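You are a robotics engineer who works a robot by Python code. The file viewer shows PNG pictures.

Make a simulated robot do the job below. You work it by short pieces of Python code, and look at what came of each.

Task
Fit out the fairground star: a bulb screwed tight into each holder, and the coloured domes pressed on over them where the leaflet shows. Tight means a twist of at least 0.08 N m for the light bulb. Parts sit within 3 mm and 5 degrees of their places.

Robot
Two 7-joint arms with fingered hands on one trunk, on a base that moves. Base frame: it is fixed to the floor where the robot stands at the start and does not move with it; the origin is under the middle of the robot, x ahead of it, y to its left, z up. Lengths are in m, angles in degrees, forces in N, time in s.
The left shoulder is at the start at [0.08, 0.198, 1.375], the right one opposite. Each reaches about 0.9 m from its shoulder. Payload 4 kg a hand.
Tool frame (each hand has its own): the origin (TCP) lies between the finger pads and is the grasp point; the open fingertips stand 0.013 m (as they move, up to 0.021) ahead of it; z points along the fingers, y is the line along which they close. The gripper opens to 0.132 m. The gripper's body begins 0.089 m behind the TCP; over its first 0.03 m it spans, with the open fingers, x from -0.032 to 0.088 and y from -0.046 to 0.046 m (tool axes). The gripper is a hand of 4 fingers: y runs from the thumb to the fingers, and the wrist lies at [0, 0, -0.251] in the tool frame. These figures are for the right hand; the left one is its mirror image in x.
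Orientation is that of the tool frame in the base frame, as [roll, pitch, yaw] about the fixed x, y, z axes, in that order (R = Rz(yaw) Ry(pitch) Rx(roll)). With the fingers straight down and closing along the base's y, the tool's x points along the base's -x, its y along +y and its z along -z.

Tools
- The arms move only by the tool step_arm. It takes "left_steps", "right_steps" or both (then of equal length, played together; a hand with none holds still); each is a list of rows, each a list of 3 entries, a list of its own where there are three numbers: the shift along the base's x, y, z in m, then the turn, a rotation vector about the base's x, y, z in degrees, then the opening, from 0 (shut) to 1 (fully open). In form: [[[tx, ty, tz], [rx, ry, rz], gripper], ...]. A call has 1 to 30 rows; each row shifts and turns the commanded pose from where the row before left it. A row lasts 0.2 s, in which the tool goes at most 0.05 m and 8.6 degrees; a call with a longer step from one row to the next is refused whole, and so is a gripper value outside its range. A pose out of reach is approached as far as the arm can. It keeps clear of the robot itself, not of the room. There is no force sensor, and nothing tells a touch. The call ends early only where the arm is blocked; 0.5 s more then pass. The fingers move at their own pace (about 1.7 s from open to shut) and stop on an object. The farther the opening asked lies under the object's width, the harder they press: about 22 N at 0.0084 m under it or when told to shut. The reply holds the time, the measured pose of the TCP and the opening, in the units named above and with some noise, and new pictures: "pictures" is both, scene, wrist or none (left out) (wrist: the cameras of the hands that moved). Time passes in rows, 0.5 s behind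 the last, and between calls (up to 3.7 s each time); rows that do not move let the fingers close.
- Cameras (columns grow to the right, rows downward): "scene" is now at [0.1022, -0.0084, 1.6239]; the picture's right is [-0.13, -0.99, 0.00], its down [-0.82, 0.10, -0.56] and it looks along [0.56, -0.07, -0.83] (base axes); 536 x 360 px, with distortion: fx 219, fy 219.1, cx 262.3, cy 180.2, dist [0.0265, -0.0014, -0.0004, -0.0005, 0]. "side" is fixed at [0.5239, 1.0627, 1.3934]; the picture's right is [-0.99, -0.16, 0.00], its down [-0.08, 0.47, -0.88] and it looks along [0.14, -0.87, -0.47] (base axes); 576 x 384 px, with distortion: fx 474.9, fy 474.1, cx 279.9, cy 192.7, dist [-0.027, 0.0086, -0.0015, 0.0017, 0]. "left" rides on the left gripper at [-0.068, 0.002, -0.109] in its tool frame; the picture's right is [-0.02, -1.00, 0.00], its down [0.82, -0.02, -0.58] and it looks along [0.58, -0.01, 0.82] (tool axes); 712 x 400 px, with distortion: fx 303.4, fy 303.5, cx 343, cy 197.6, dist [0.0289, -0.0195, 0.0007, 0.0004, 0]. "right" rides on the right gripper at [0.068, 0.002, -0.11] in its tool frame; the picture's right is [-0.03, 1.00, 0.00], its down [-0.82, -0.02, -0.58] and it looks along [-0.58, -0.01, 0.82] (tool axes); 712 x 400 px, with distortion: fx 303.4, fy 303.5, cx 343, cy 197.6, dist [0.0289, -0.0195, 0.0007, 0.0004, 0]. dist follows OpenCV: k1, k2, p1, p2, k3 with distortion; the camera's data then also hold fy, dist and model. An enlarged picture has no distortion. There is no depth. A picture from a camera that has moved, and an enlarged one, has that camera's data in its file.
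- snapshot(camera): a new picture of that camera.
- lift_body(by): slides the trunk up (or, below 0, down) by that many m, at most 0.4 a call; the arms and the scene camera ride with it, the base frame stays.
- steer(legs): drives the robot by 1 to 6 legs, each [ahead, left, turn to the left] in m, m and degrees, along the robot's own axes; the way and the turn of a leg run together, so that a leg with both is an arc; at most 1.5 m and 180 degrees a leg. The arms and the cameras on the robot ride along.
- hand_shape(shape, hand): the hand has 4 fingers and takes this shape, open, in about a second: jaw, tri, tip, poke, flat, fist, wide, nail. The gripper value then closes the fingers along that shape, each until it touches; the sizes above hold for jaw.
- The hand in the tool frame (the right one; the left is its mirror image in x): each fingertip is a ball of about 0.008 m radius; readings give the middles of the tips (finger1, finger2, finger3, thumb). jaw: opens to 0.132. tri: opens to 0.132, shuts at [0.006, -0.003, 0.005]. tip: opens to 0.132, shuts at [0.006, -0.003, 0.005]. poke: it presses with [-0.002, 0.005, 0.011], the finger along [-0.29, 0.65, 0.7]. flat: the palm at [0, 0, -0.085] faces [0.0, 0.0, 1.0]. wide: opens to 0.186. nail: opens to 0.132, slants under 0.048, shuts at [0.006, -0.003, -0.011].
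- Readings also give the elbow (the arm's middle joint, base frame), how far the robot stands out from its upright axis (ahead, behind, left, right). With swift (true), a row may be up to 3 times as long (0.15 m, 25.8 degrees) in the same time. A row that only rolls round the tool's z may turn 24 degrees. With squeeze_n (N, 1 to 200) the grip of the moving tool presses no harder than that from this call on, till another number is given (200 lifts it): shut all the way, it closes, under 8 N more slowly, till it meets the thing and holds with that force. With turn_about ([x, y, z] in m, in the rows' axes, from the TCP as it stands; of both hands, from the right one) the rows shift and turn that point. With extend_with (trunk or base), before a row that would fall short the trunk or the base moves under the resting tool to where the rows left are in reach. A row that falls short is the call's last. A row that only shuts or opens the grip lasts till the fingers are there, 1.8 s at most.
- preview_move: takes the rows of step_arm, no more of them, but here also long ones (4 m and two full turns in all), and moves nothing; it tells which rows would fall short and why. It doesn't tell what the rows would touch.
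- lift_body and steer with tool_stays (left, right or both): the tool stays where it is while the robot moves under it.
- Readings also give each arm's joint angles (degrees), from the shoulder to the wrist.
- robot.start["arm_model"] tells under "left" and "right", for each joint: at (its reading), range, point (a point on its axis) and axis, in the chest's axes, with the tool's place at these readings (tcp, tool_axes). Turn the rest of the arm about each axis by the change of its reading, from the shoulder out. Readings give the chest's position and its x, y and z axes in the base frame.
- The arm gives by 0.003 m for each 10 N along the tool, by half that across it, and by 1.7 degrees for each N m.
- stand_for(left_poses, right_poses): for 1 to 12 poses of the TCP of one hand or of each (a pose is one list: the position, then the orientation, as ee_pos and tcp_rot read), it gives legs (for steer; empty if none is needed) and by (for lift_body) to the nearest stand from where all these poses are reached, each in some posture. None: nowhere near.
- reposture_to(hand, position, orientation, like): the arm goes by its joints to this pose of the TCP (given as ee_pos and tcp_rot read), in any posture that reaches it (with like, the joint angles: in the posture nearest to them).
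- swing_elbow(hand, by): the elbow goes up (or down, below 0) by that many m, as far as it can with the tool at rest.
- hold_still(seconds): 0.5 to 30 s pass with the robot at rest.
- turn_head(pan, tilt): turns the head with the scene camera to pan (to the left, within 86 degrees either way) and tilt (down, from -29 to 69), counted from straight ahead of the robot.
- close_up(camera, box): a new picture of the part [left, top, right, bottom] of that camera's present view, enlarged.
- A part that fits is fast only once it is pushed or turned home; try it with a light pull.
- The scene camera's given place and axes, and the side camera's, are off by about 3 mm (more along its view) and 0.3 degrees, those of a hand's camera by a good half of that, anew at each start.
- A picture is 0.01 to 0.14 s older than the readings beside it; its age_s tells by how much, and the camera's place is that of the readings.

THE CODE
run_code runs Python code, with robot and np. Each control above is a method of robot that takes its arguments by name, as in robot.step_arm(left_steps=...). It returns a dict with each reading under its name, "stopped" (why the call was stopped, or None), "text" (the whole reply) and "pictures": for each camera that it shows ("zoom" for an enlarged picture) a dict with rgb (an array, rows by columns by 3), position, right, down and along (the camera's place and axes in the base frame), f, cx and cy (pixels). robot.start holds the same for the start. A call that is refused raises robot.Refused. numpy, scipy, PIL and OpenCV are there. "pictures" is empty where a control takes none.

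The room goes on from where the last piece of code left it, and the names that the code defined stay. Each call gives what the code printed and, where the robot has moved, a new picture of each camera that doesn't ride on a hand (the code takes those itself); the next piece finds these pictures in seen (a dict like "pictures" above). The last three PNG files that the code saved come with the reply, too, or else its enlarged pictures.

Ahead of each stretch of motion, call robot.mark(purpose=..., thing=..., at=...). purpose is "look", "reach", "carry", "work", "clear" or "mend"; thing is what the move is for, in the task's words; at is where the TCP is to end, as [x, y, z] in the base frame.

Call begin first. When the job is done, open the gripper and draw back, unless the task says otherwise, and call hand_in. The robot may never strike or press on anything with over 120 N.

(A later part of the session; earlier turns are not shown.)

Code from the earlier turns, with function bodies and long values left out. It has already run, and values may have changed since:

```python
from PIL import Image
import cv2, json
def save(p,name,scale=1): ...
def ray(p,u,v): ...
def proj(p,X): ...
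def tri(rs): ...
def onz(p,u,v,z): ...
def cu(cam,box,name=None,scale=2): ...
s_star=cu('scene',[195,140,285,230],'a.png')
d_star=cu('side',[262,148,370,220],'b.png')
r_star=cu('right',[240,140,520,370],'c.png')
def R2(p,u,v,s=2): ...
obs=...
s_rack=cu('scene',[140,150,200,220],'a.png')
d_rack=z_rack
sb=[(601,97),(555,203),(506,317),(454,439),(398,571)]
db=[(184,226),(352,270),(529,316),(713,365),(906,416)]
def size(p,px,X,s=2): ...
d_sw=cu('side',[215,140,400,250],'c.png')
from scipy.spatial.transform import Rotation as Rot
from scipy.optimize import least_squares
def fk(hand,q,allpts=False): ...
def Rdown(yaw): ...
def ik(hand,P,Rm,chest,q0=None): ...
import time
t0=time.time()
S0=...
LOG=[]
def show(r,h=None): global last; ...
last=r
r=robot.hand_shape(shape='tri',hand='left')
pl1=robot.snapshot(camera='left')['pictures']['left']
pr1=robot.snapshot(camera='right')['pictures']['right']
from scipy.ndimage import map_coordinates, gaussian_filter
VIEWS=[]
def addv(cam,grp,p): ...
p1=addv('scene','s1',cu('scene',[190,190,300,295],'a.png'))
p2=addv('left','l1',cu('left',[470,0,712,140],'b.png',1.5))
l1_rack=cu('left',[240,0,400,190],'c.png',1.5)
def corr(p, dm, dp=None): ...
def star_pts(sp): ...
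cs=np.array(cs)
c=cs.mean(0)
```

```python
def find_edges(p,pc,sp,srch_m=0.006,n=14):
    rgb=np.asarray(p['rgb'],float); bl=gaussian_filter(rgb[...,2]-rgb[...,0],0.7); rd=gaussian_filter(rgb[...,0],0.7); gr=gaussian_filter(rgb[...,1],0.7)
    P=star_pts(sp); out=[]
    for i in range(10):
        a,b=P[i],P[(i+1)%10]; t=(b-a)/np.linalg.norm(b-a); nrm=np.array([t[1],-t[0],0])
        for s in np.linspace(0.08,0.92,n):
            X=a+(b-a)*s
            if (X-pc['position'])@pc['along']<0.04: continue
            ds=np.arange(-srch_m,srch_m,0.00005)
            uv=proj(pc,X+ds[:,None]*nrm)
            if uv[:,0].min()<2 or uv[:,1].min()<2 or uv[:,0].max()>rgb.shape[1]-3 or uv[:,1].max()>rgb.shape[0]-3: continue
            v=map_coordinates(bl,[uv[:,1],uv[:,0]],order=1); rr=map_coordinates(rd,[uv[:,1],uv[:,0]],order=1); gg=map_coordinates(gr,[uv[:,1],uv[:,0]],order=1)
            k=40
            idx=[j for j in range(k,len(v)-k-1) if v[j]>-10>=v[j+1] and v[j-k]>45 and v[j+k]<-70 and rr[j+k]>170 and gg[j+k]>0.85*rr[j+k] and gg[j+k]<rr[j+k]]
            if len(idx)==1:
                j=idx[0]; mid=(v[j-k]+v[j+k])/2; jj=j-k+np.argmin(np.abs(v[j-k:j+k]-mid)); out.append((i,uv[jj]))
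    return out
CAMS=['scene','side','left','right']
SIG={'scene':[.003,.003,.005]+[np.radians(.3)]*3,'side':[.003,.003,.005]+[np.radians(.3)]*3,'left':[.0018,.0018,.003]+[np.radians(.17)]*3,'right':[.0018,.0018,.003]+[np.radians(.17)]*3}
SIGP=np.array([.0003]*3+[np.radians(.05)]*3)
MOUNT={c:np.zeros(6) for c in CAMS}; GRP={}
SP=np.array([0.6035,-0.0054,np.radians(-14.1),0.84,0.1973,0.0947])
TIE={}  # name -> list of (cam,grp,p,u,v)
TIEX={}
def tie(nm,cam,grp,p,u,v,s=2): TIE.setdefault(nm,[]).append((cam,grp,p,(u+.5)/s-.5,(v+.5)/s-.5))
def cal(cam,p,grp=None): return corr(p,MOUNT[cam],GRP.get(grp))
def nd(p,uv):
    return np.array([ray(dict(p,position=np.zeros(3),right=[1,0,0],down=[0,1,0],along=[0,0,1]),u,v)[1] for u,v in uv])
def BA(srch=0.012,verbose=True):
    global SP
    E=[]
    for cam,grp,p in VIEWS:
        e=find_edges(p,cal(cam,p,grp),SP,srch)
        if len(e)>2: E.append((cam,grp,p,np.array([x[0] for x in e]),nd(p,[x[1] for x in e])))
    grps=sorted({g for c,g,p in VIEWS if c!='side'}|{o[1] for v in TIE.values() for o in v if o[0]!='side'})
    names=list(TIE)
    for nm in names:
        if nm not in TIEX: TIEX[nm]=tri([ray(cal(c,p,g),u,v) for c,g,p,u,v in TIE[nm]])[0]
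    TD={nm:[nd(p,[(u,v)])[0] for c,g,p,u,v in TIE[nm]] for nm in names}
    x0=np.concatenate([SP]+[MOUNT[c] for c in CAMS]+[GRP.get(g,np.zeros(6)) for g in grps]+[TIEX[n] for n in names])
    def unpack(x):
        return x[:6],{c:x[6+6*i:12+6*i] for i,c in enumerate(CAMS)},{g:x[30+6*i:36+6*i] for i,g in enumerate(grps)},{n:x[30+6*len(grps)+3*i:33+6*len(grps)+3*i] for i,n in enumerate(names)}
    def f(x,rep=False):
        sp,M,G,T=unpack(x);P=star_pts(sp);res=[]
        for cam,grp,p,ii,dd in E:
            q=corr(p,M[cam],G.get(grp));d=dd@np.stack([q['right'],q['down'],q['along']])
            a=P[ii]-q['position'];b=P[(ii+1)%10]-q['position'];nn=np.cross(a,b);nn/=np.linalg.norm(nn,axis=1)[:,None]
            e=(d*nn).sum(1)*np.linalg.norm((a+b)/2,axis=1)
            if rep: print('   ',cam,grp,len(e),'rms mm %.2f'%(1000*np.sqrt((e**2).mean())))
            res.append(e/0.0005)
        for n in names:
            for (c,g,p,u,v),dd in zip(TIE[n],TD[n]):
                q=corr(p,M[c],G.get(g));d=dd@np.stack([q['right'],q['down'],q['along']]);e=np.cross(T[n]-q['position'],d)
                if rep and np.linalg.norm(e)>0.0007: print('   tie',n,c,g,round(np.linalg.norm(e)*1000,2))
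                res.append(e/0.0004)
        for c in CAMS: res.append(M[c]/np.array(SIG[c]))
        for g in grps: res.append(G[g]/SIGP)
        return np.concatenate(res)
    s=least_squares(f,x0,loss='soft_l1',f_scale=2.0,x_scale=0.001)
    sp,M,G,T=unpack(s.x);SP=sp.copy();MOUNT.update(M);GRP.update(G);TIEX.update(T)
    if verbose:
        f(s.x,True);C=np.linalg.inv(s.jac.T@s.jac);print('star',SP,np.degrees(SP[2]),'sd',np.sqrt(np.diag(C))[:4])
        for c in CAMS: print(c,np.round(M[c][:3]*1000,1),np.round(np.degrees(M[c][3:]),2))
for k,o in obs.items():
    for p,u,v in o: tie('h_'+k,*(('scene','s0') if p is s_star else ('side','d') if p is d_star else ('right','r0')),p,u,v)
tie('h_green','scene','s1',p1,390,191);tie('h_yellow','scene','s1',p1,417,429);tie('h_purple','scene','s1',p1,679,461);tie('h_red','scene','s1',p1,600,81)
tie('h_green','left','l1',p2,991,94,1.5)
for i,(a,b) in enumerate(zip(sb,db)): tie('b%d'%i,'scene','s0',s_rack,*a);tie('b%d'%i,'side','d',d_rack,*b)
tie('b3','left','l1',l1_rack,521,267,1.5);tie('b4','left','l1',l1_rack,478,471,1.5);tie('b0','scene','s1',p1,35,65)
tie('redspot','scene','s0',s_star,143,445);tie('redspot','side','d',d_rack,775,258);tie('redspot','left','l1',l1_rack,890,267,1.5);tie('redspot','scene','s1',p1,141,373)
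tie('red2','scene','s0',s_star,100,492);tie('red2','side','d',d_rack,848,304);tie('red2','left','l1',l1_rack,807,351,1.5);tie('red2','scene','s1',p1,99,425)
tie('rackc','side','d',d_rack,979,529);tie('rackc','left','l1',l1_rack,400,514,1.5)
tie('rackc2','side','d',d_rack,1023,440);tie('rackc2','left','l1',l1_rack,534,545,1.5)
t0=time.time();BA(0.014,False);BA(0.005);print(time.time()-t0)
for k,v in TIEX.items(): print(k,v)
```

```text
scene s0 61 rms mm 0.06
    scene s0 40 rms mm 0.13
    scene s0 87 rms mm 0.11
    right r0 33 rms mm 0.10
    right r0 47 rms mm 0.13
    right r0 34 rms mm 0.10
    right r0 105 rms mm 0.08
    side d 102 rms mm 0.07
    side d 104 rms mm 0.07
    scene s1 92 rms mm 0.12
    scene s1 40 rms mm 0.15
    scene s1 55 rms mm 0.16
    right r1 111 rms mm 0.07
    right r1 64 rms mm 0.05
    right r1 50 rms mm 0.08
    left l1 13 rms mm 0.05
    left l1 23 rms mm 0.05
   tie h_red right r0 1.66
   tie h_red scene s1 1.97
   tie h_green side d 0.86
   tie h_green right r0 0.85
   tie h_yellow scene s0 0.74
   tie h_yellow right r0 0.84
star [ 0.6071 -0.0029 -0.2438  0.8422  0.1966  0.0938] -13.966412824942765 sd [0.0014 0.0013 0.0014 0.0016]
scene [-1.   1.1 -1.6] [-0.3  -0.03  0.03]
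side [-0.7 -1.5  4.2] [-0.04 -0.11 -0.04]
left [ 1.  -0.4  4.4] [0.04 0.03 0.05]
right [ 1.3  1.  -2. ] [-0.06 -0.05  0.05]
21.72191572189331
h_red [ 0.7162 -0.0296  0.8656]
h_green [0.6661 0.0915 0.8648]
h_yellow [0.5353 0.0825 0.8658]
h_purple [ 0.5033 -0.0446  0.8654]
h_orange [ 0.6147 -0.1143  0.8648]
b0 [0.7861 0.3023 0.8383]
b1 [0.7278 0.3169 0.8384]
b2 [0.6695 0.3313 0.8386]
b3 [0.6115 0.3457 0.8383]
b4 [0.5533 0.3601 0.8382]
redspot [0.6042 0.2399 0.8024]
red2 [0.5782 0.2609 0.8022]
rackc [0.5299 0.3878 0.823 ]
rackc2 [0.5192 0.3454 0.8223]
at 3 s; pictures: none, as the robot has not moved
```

```python
def Rof(rpy): return Rot.from_euler('xyz',rpy,degrees=True)
CMD={h:dict(p=np.array(last[h+'_ee_pos'],float),R=Rof(last[h+'_tcp_rot']),g=1.0) for h in('left','right')}
def mkrows(h,way,yaw=None,g=None,n=None,v=0.035,w=7.0,R=None,gfrac=(0,1)):
    """smooth path through waypoints (corner-rounded); returns rows"""
    c=CMD[h];pts=[c['p']]+[np.array(x,float) for x in way]
    if len(pts)>2:
        dense=[pts[0]]
        for i in range(1,len(pts)-1):
            a,b,d=pts[i-1],pts[i],pts[i+1];r=min(0.04,0.5*np.linalg.norm(a-b),0.5*np.linalg.norm(d-b))
            s=b+(a-b)/np.linalg.norm(a-b)*r;e=b+(d-b)/np.linalg.norm(d-b)*r
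            dense+=[(1-t)**2*s+2*t*(1-t)*b+t*t*e for t in np.linspace(0,1,12)]
        pts=dense+[pts[-1]]
    pts=np.array(pts);L=np.r_[0,np.cumsum(np.linalg.norm(np.diff(pts,axis=0),axis=1))]
    Rt=R if R is not None else (c['R'] if yaw is None else Rof([180,0,yaw]))
    rv=np.degrees((Rt*c['R'].inv()).as_rotvec())
    def prof(n):
        k=np.arange(n)+.5;wv=np.minimum(1,np.minimum(k,n-k)/2.0);return np.cumsum(wv)/wv.sum()
    if n is None:
        n=1
        while True:
            ds=np.diff(np.r_[0,prof(n)]).max()
            if ds*L[-1]<=v and ds*np.linalg.norm(rv)<=w: break
            n+=1
    s=prof(n);g1=c['g'] if g is None else g;rows=[];pp=pts[0];sp=0
    for i,si in enumerate(s):
        p=np.array([np.interp(si*L[-1],L,pts[:,j]) for j in range(3)]) if L[-1]>0 else pts[0]
        gi=c['g']+(g1-c['g'])*np.clip(((i+1)/n-gfrac[0])/(gfrac[1]-gfrac[0]),0,1)
        rows.append([(p-pp).tolist(),(rv*(si-sp)).tolist(),float(gi)]);pp=p;sp=si
    return rows
def play(left=None,right=None,**kw):
    a={}
    if left is not None and right is not None:
        while len(left)<len(right): left=left+[[[0,0,0],[0,0,0],left[-1][2]]]
        while len(right)<len(left): right=right+[[[0,0,0],[0,0,0],right[-1][2]]]
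    if left is not None:a['left_steps']=left
    if right is not None:a['right_steps']=right
    r=robot.step_arm(**a,**kw)
    for h,rows in(('left',left),('right',right)):
        if rows is None: continue
        for t,rv,g in rows:
            CMD[h]['p']=CMD[h]['p']+np.array(t);CMD[h]['R']=Rot.from_rotvec(np.radians(rv))*CMD[h]['R'];CMD[h]['g']=g
    show(r,None if(left is not None and right is not None) else('left' if left is not None else 'right'))
    for h,rows in(('left',left),('right',right)):
        if rows is not None: print('  ',h,'meas-cmd mm',np.round((np.array(r[h+'_ee_pos'])-CMD[h]['p'])*1000,1),'deg',np.round(np.degrees((Rof(r[h+'_tcp_rot'])*CMD[h]['R'].inv()).as_rotvec()),2))
    extra=[l for l in r['text'].split('\n') if not any(l.startswith(k) for k in('t:','left_','right_','trunk','robot x','stands','chest','head'))]
    if extra: print('  NOTE',extra)
    return r
B=[TIEX['b%d'%i].copy() for i in range(5)]
robot.mark(purpose='reach',thing='light bulb',at=[float(x) for x in B[3]])
rr=mkrows('right',[[0.674,-0.409,0.98]],yaw=180,v=0.045)
lr=mkrows('left',[[B[3][0],B[3][1],0.885]],yaw=166,g=0.36,n=len(rr),gfrac=(0,0.8))
print(len(rr))
r=play(lr,rr); print(r['chest position'])
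pl2=robot.snapshot(camera='left')['pictures']['left']; save(pl2,'a.png',1.5)
dz=cu('side',[215,170,335,290],'b.png')
```

```text
11
t 5.0 stopped None
  left [0.6117, 0.3362, 0.9318] [-179.8, -0.2, 172.3] w 0.0782 q [23.6, -32.0, 72.6, 66.5, 51.7, -136.8, 110.4]
   tips [[-0.018, 0.0453, 0.0044], [0.0184, 0.0462, 0.0056], [0.0175, -0.0449, 0.0047], [-0.018, -0.0477, 0.0053]]
  right [0.5958, -0.2331, 1.0046] [-180.0, -0.1, 179.8] w 0.1319 q [6.5, -48.2, 90.4, 72.4, 115.9, 152.7, 19.3]
   tips [[0.0184, 0.0741, 0.0054], [-0.0185, 0.0742, 0.0045], [-0.0185, -0.0746, 0.0047], [0.0182, -0.0744, 0.0047]]
   left meas-cmd mm [ 0.2 -9.5 46.8] deg [-0.16  0.23  6.3 ]
   right meas-cmd mm [-78.2 175.9  24.6] deg [ 0.   0.1 -0.2]
  NOTE ["right hand out of reach, approached as far as the arm can: row 6 (row 6: the arm would meet the robot's body; short by 0.026 m and 0.0 degrees)", "left joints allow a turn about the tool's z of: [300.0, -70.0]", "right joints allow a turn about the tool's z of: [160.0, -10.0]"]
[0.2115, 0.0007, 1.375]
at 5 s; pictures: scene, side, a.png, b.png
```

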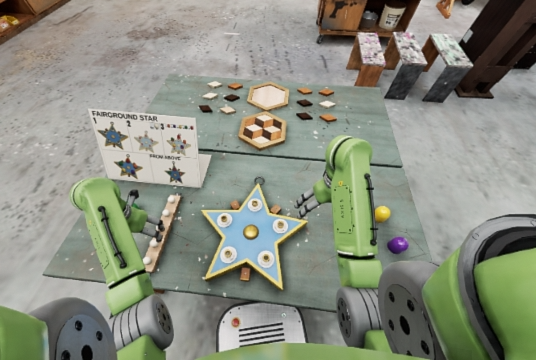

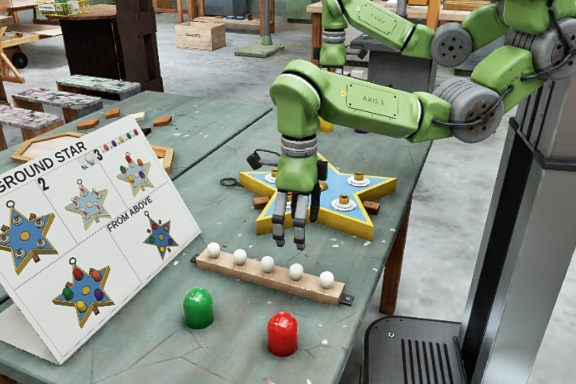

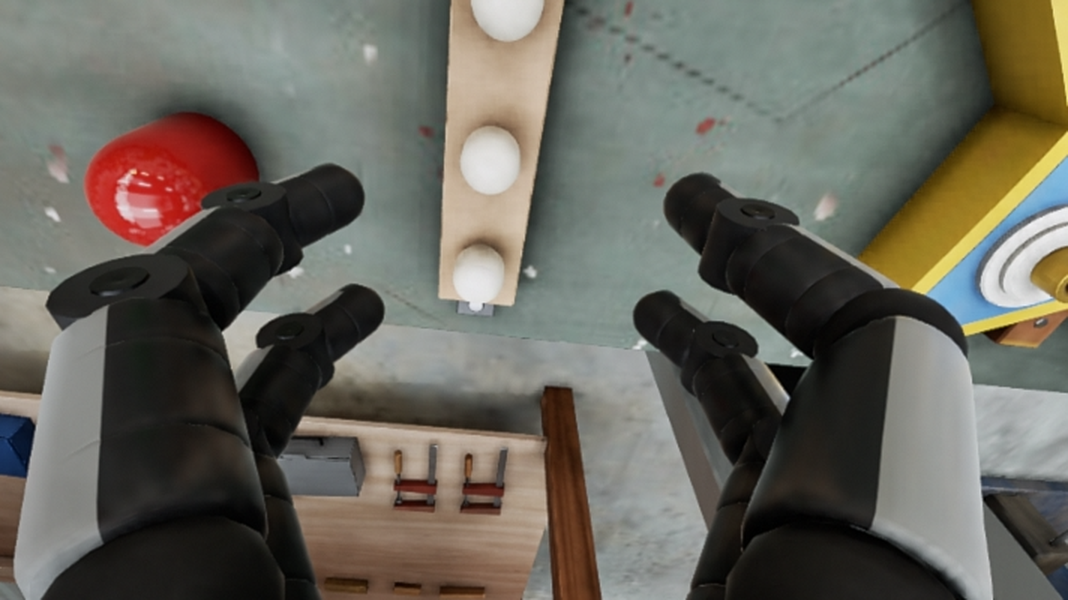

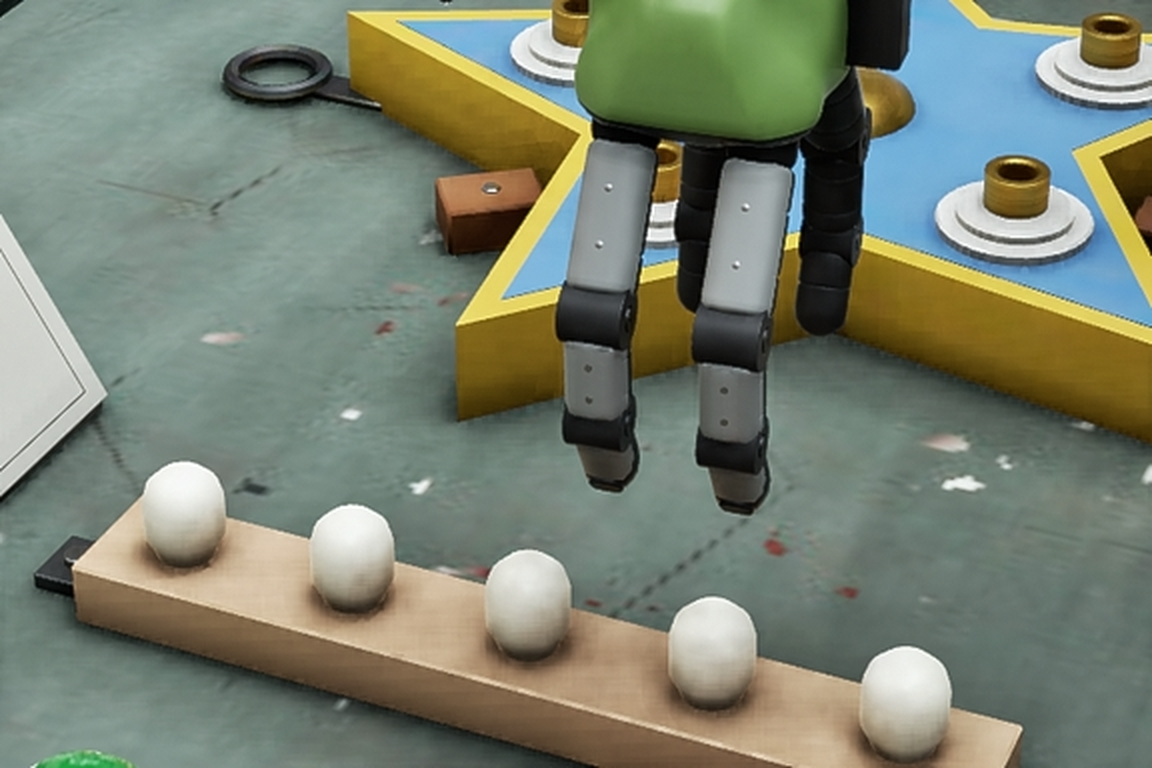

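```python
def resync(h,g=None):
    CMD[h]['p']=np.array(last[h+'_ee_pos'],float);CMD[h]['R']=Rof(last[h+'_tcp_rot'])
    if g is not None: CMD[h]['g']=g
CMD['left']['p']=CMD['left']['p']-np.sum([x[0] for x in lr[6:]],0);CMD['left']['R']=Rot.from_rotvec(-np.radians(np.sum([x[1] for x in lr[6:]],0)))*CMD['left']['R'];CMD['left']['g']=lr[5][2]
print(CMD['left']['p'],CMD['left']['R'].as_euler('xyz',degrees=True),CMD['left']['g'])
resync('right')
rr=mkrows('right',[[0.66,-0.28,0.99],[0.674,-0.409,0.98]],yaw=180,v=0.045)
print(len(rr),robot.preview_move(right_steps=rr)['text'])
addv('left','l2',cu('left',[560,0,712,260])); 
l2_b=cu('left',[220,70,490,260],'a.png',1.5)
l2_t=cu('left',[130,90,280,250],'b.png',1.5)
d_b=cu('side',[255,215,345,300],'c.png',2)
p3=addv('scene','s2',cu('scene',[190,175,320,295]))
```

```text
[0.613  0.3365 0.9301] [-179.997    -0.0444  172.2222] 0.5636363636363637
7 right hand would fall short: row 1, 2, 3, 4, 5, 6, 7 (row 1: the arm would meet the robot's body; short by 0.009 m and 0.0 degrees; another posture of the arm reaches the last pose; with extend_with the robot looks for a place from which the rows are in reach)
right fingertips at the last pose, as now bent (base frame): [[0.654, -0.335, 0.976], [0.69, -0.335, 0.976], [0.691, -0.483, 0.976], [0.655, -0.483, 0.976]]
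at 5 s; pictures: scene, side, a.png, b.png, c.png
```

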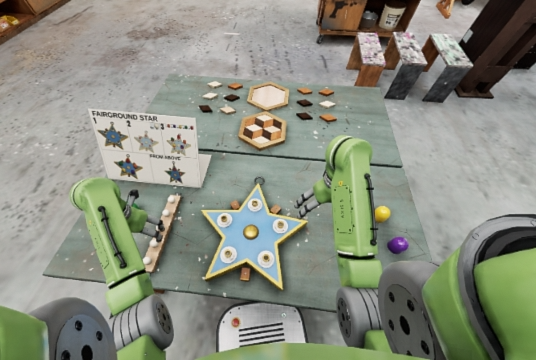

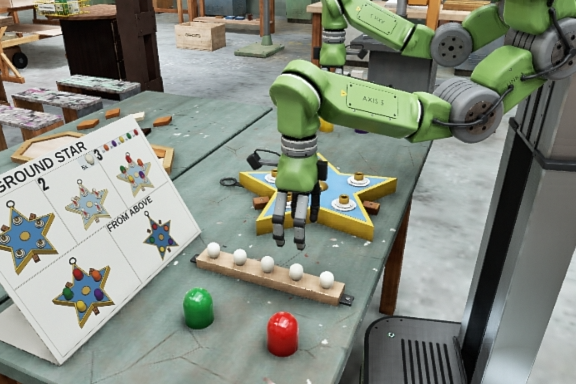

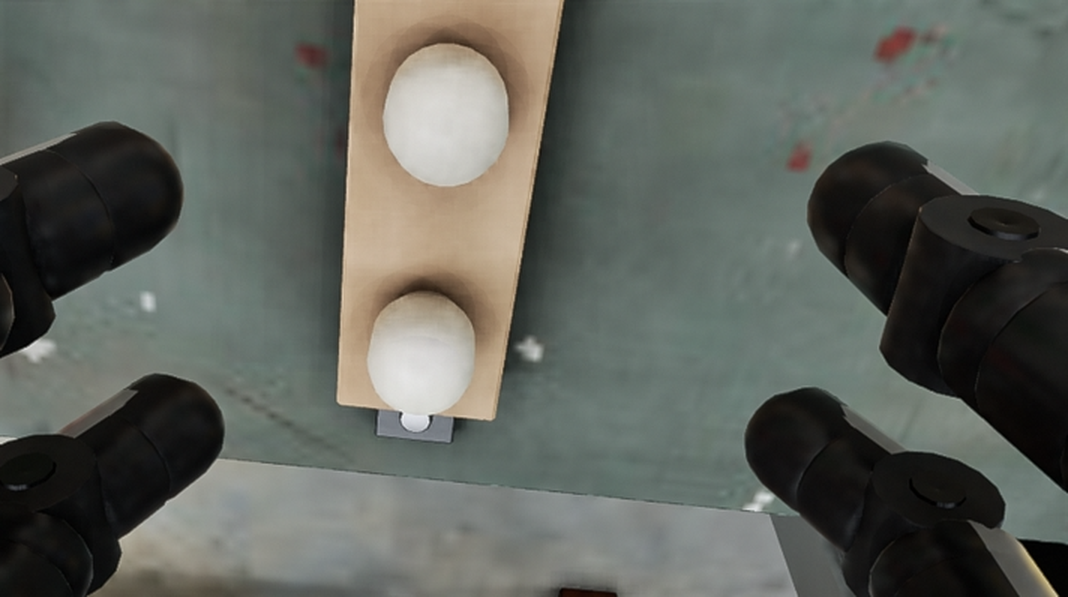

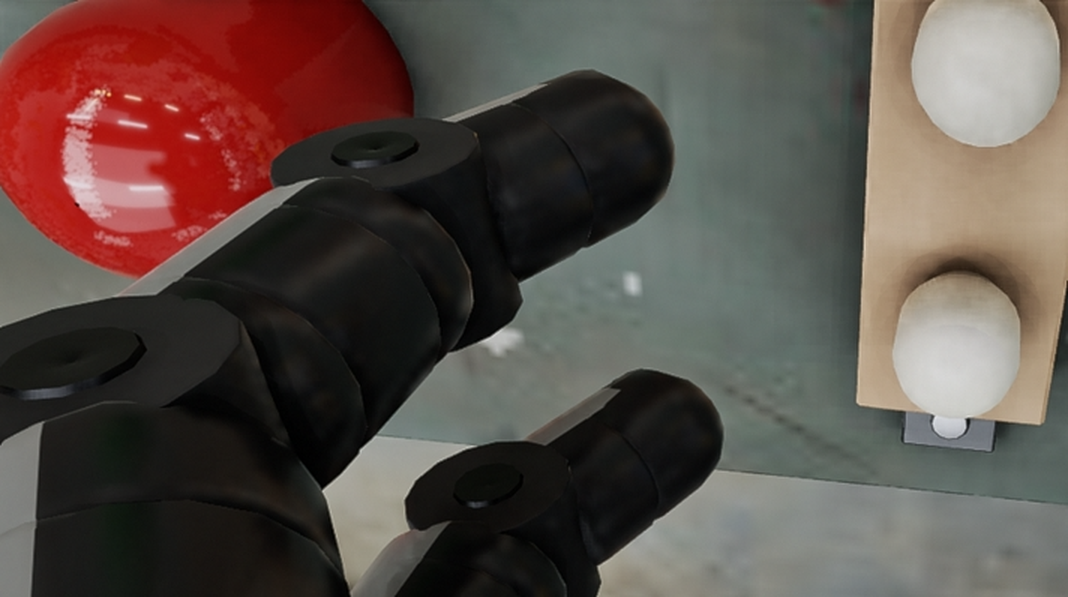

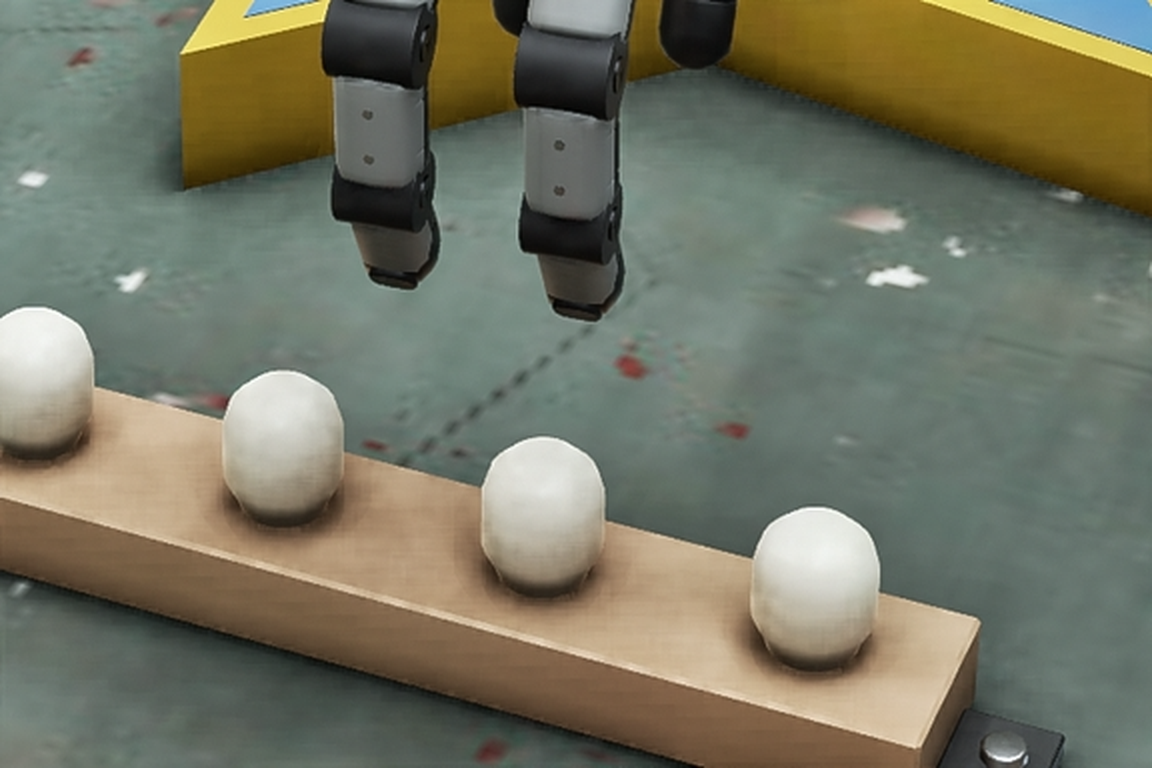

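```python
for way in ([[0.68,-0.233,0.99],[0.69,-0.409,0.98]],[[0.68,-0.21,0.98],[0.72,-0.30,0.97],[0.674,-0.409,0.95]],[[0.66,-0.233,0.96],[0.674,-0.409,0.94]]):
    rr=mkrows('right',way,yaw=180,v=0.045); print(way,len(rr),robot.preview_move(right_steps=rr)['text'][:260])
def prev(h,pts):
    p=CMD[h]['p'].copy();rows=[];y0=CMD[h]['R'].as_euler('xyz',degrees=True)[2]%360
    for x in pts:
        rows.append([(np.array(x[:3])-p).tolist(),[0,0,float(x[3]-y0)],0.3]);p=np.array(x[:3]);y0=x[3]
    t=robot.preview_move(**{h+'_steps':rows})['text'];print(h,t.split('\n')[0][:300])
HOLD={k:np.array([SP[0]+0.1125*np.cos(SP[2]+np.radians(72*i)),SP[1]+0.1125*np.sin(SP[2]+np.radians(72*i)),0.8653]) for i,k in enumerate(['red','green','yellow','purple','orange'])};print(HOLD)
for b,k in((4,'purple'),(3,'yellow'),(2,'orange'),(1,'green'),(0,'red')):
    prev('left',[[*B[b][:2],0.9,166],[*B[b][:2],0.843,166],[*B[b][:2],0.93,166],[*HOLD[k][:2],0.93,166],[*HOLD[k][:2],0.885,166]])
p=cu('side',[283,258,311,286],'a.png',2); print(p['f'])
pc=cal('side',p); im=np.array(Image.open('a.png'))
for dzm in range(-16,21,4):
    uv=(proj(pc,[B[3]+np.array(pc['right'])*s+[0,0,dzm/1000] for s in(-0.016,0.016)])+.5)*2-.5
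    cv2.line(im,tuple(np.round(uv[0]).astype(int).tolist()),tuple(np.round(uv[1]).astype(int).tolist()),(255,0,0),1);cv2.putText(im,str(dzm),(int(uv[1][0])+5,int(uv[1][1])),0,0.6,(255,255,0),1)
Image.fromarray(im).save('a.png')
```

```text
[[0.68, -0.233, 0.99], [0.69, -0.409, 0.98]] 8 every row is in reach
right fingertips at the last pose, as now bent (base frame): [[0.67, -0.335, 0.976], [0.706, -0.335, 0.976], [0.707, -0.483, 0.976], [0.671, -0.483, 0.976]]
[[0.68, -0.21, 0.98], [0.72, -0.3, 0.97], [0.674, -0.409, 0.95]] 9 every row is in reach
right fingertips at the last pose, as now bent (base frame): [[0.655, -0.335, 0.946], [0.691, -0.335, 0.946], [0.691, -0.483, 0.946], [0.655, -0.483, 0.946]]
[[0.66, -0.233, 0.96], [0.674, -0.409, 0.94]] 8 every row is in reach
right fingertips at the last pose, as now bent (base frame): [[0.655, -0.335, 0.936], [0.691, -0.335, 0.936], [0.691, -0.483, 0.936], [0.655, -0.483, 0.936]]
{'red': array([ 0.7163, -0.03  ,  0.8653]), 'green': array([0.6667, 0.0926, 0.8653]), 'yellow': array([0.5348, 0.0833, 0.8653]), 'purple': array([ 0.5029, -0.0451,  0.8653]), 'orange': array([ 0.615 , -0.1151,  0.8653])}
left every row is in reach
left every row is in reach
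left every row is in reach
left every row is in reach
left every row is in reach
6471.2
at 5 s; pictures: scene, side, a.png
```

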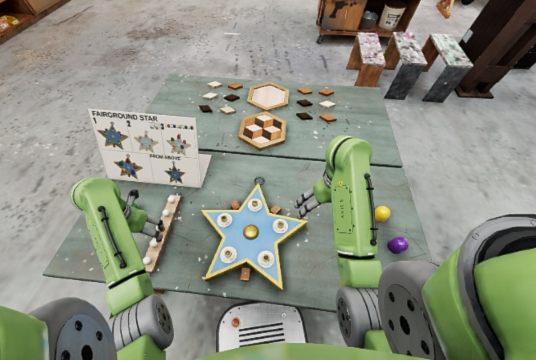

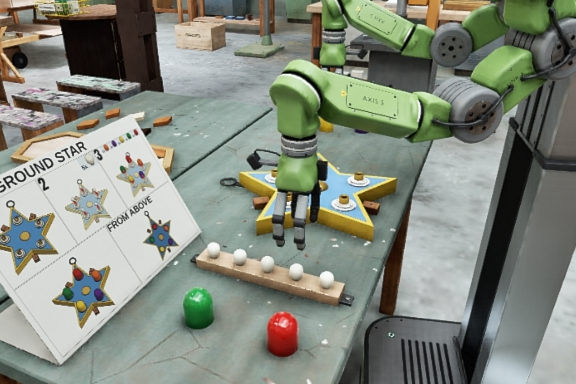

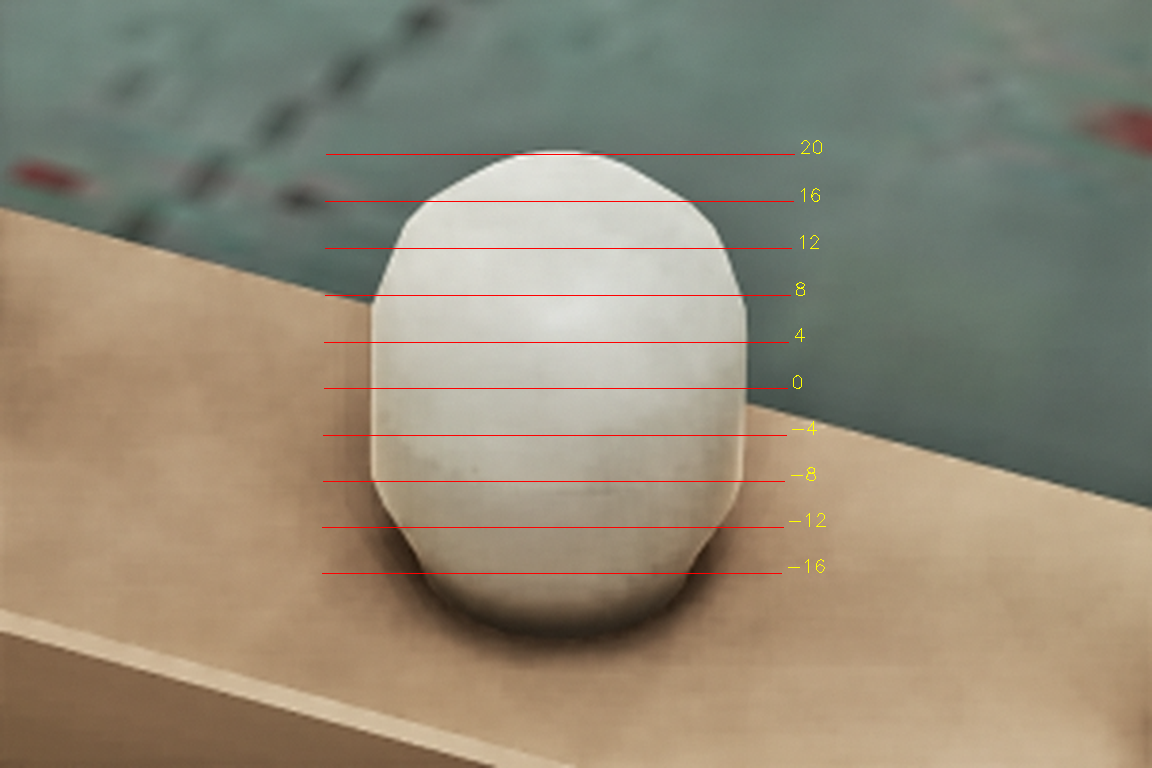

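```python
resync('left')
robot.mark(purpose='reach',thing='light bulb',at=[0.6115,0.3457,0.8434])
rr=mkrows('right',[[0.66,-0.233,0.97],[0.674,-0.409,0.95]],yaw=180,v=0.045)
lr=mkrows('left',[[B[3][0],B[3][1],0.89],[B[3][0],B[3][1],0.8434]],yaw=166,g=0.22,n=len(rr)+1,gfrac=(0,0.5))
print(robot.preview_move(right_steps=rr)['text'][:30])
r=play(lr,rr); print(r['chest position'])
l3=cu('left',[220,70,490,260],'a.png',1.5)
d3=cu('side',[255,225,345,300],'b.png',2)
def tips(r,h): return np.array(r[h+'_ee_pos'])+Rof(r[h+'_tcp_rot']).apply(np.array(r[h+'_fingertips']))
def draw(p,name,X,rad=None,cam=None,scale=2,grp=None):
    pc=cal(cam,p,grp) if cam else p
    im=np.array(Image.fromarray(np.asarray(p['rgb']).astype(np.uint8)).resize((int(p['rgb'].shape[1]*scale),int(p['rgb'].shape[0]*scale)),Image.LANCZOS))
    for i,x in enumerate(X):
        uv=(proj(pc,x)[0]+.5)*scale-.5;cv2.drawMarker(im,tuple(np.round(uv).astype(int).tolist()),(255,0,0),0,12,1)
        if rad is not None:
            rr_=rad[i] if hasattr(rad,'__len__') else rad
            d=np.array(x)-pc['position'];d/=np.linalg.norm(d);a=np.cross(d,[0.3,0.5,0.1]);a/=np.linalg.norm(a);b=np.cross(d,a);t=np.linspace(0,2*np.pi,60)[:,None]
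            q=(proj(pc,x+rr_*(a*np.cos(t)+b*np.sin(t)))+.5)*scale-.5;cv2.polylines(im,[np.round(q).astype(np.int32)],True,(0,255,0),1)
    Image.fromarray(im).save(name)
T=tips(r,'left')
draw(l3,'a.png',list(T)+[B[3]],[.008]*4+[.013],'left',1.5);draw(d3,'b.png',list(T)+[B[3]],[.008]*4+[.013],'side',2)
```

```text
every row is in reach
right fi
t 7.9 stopped None
  left [0.6132, 0.346, 0.8436] [179.9, 0.2, 165.9] w 0.0288 q [25.1, -25.5, 56.5, 66.2, 40.7, -119.5, 91.5]
   tips [[-0.0174, 0.0219, 0.005], [0.0176, 0.0221, 0.0059], [0.0177, -0.0222, 0.0054], [-0.0184, -0.0214, 0.0054]]
  right [0.6737, -0.4098, 0.9514] [-180.0, -0.1, 179.8] w 0.1319 q [29.0, -9.5, 67.6, 49.6, 127.7, 137.7, 8.7]
   tips [[0.0184, 0.0741, 0.0054], [-0.0185, 0.0742, 0.0045], [-0.0185, -0.0746, 0.0047], [0.0182, -0.0744, 0.0047]]
   left meas-cmd mm [1.7 0.3 0.2] deg [ 0.05 -0.22 -0.1 ]
   right meas-cmd mm [-0.3 -0.8  1.4] deg [ 0.   0.1 -0.2]
  NOTE ["left joints allow a turn about the tool's z of: [270.0, -80.0]", "right joints allow a turn about the tool's z of: [180.0, -190.0]"]
[0.2137, -0.0001, 1.369]
at 8 s; pictures: scene, side, a.png, b.png
```

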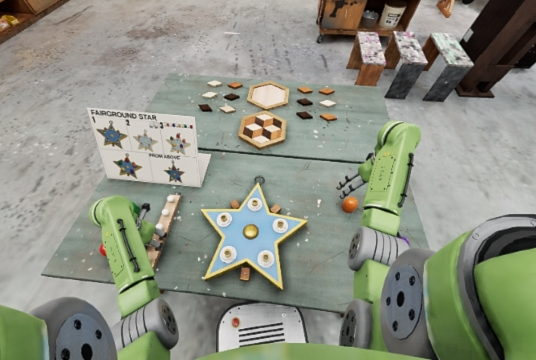

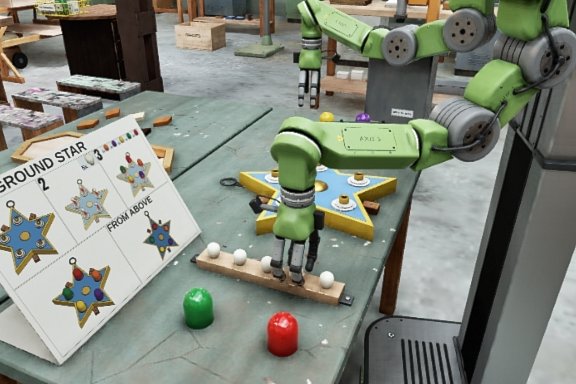

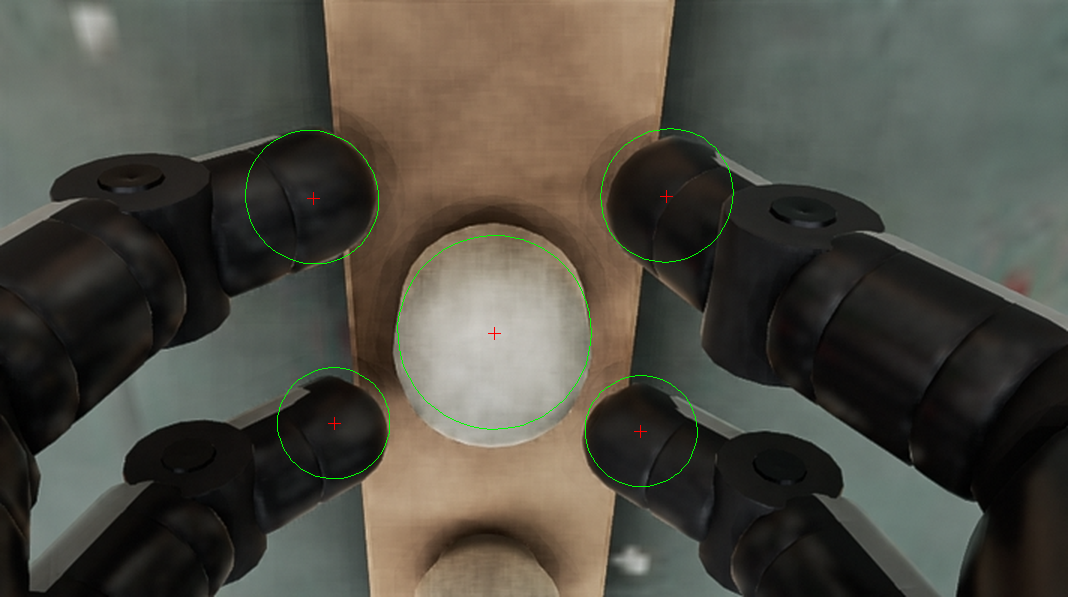

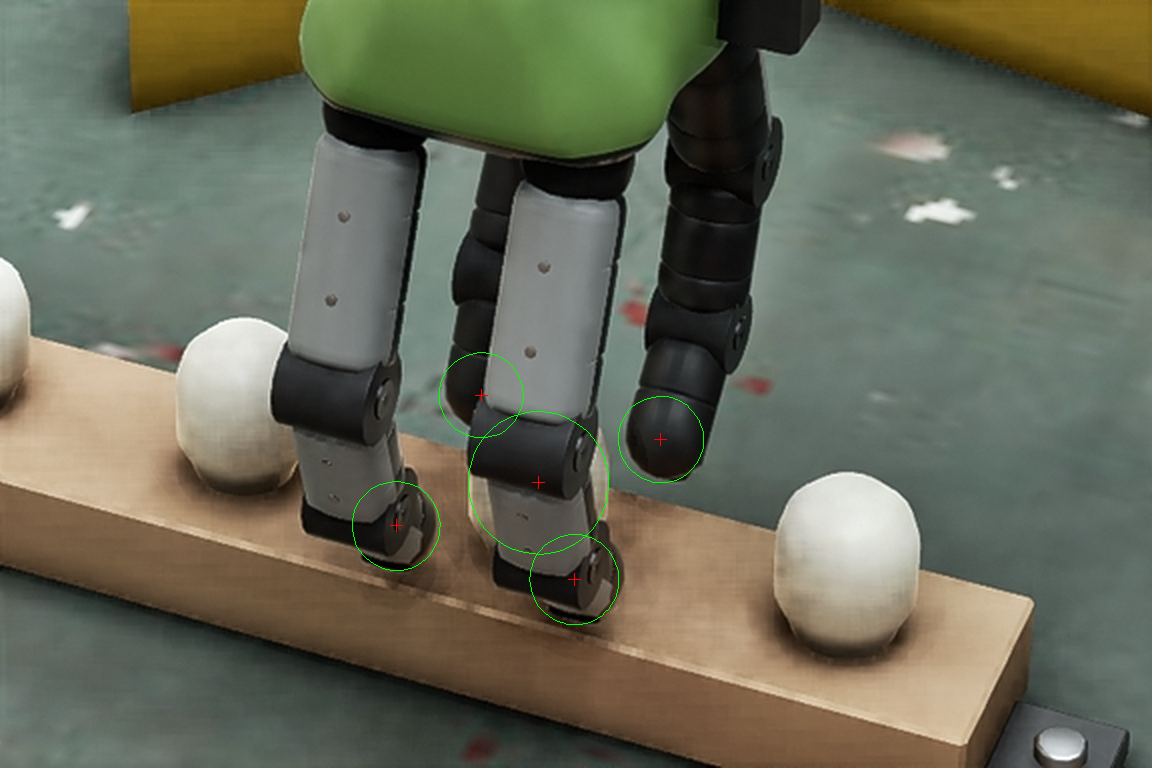

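```python
Z=[0,0,0]
r=play([[[-0.0013,-0.0002,0],Z,0.14],[Z,Z,0.08],[Z,Z,0.015],[Z,Z,0.015]],squeeze_n=10)
l4=cu('left',[260,90,450,230]);d4=cu('side',[255,225,345,300])
T=tips(r,'left')
draw(l4,'a.png',list(T)+[B[3]],[.008]*4+[.013],'left',1.5);draw(d4,'b.png',list(T)+[B[3]],[.008]*4+[.013],'side',2)
```

```text
t 10.2 stopped None
  left [0.6114, 0.3453, 0.8415] [179.9, 0.2, 165.9] w 0.0001 q [25.3, -26.0, 56.7, 66.6, 40.8, -119.7, 91.4]
   tips [[-0.0182, 0.0048, 0.0055], [0.0187, 0.0062, 0.0038], [0.0184, -0.0052, 0.0053], [-0.0192, -0.0057, 0.0048]]
   left meas-cmd mm [ 1.2 -0.2 -1.9] deg [ 0.05 -0.22 -0.1 ]
  NOTE ["left joints allow a turn about the tool's z of: [270.0, -80.0]"]
at 10 s; pictures: scene, side, a.png, b.png
```

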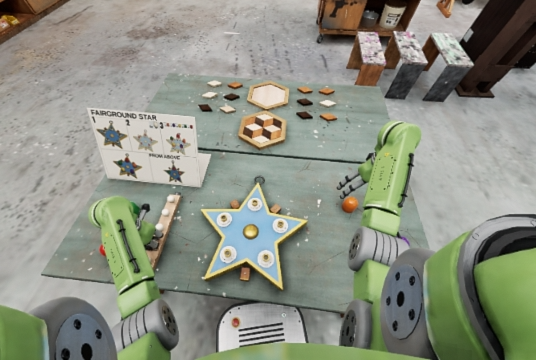

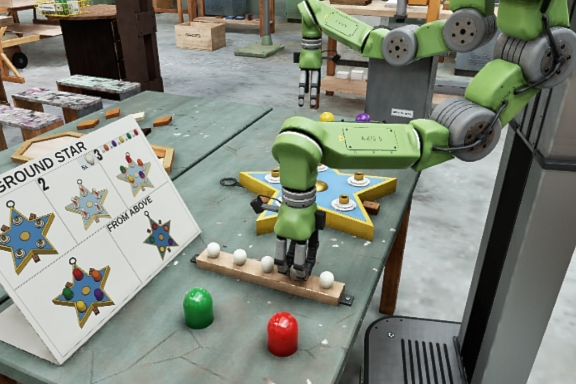

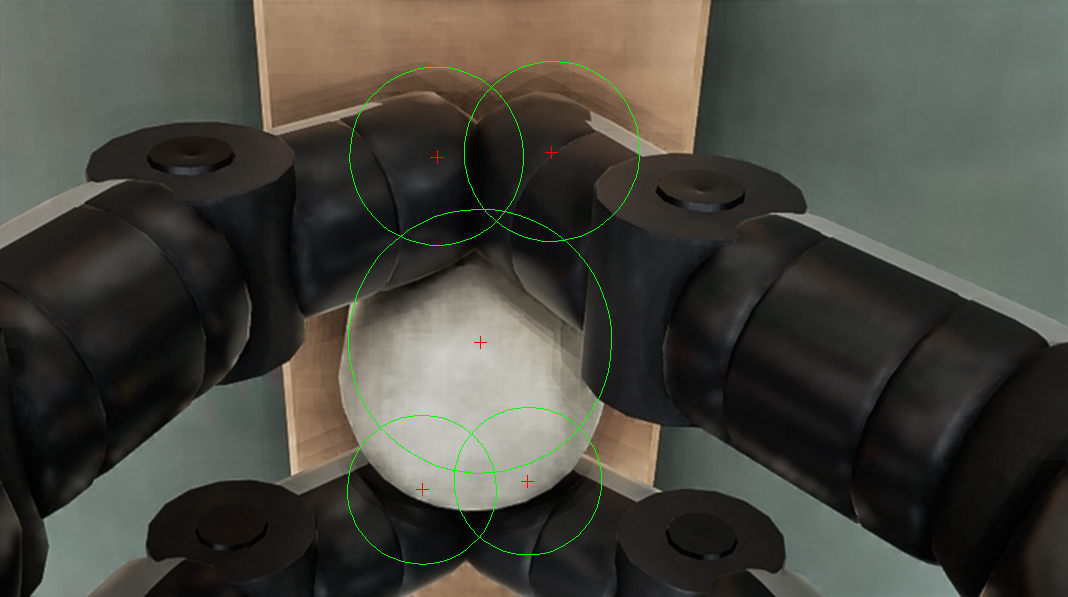

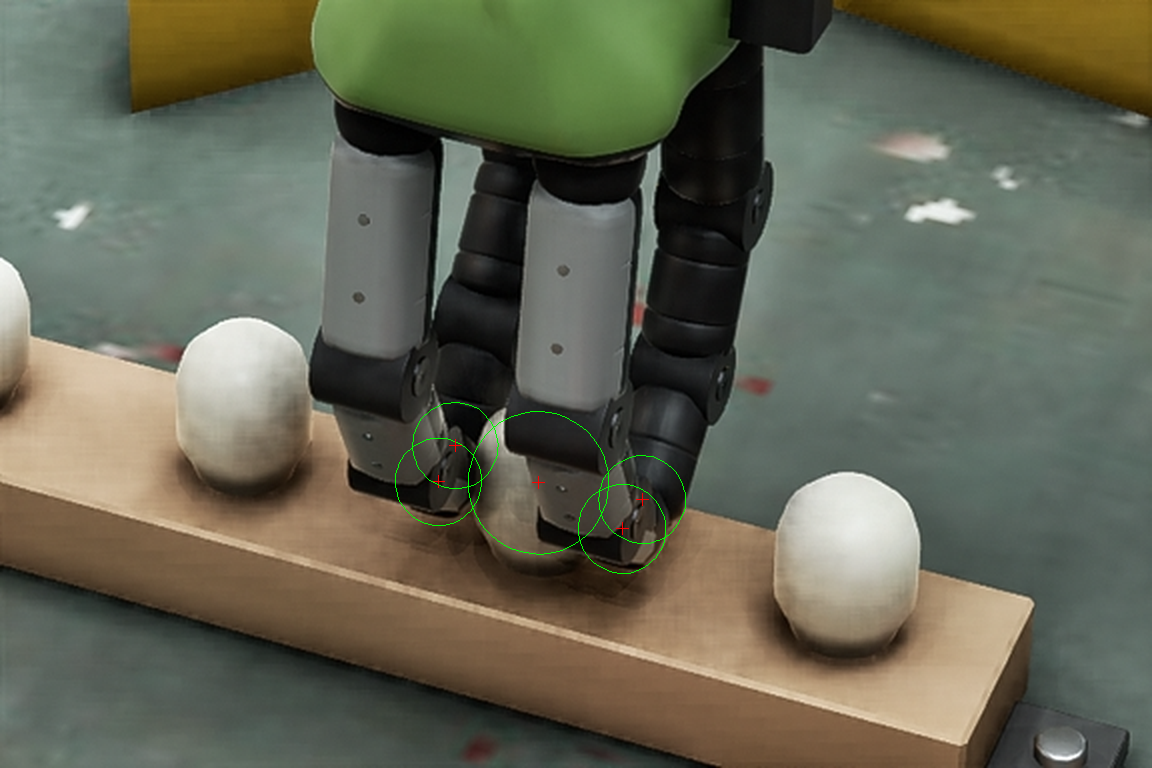

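```python
robot.mark(purpose='carry',thing='light bulb',at=[0.5348,0.0833,0.895])
p=CMD['left']['p']
r=play(mkrows('left',[p+[0,0,0.05]],n=6))
l5=cu('left',[260,90,450,230]);d5=cu('side',[255,215,345,290])
T=tips(r,'left');C=T.mean(0)
draw(l5,'a.png',list(T)+[C],[.0075]*4+[.013],'left',1.5);draw(d5,'b.png',[C],[.013],'side',2)
```

```text
t 11.7 stopped None
  left [0.6123, 0.3447, 0.8916] [179.8, 0.2, 165.9] w 0.0001 q [25.2, -29.7, 65.8, 67.3, 46.7, -129.4, 97.5]
   tips [[-0.0182, 0.0048, 0.0055], [0.0182, 0.0047, 0.0052], [0.0184, -0.0052, 0.0053], [-0.0196, -0.0052, 0.0048]]
   left meas-cmd mm [ 2.1 -0.8 -1.8] deg [ 0.15 -0.24 -0.1 ]
  NOTE ["left joints allow a turn about the tool's z of: [290.0, -80.0]"]
at 12 s; pictures: scene, side, a.png, b.png
```

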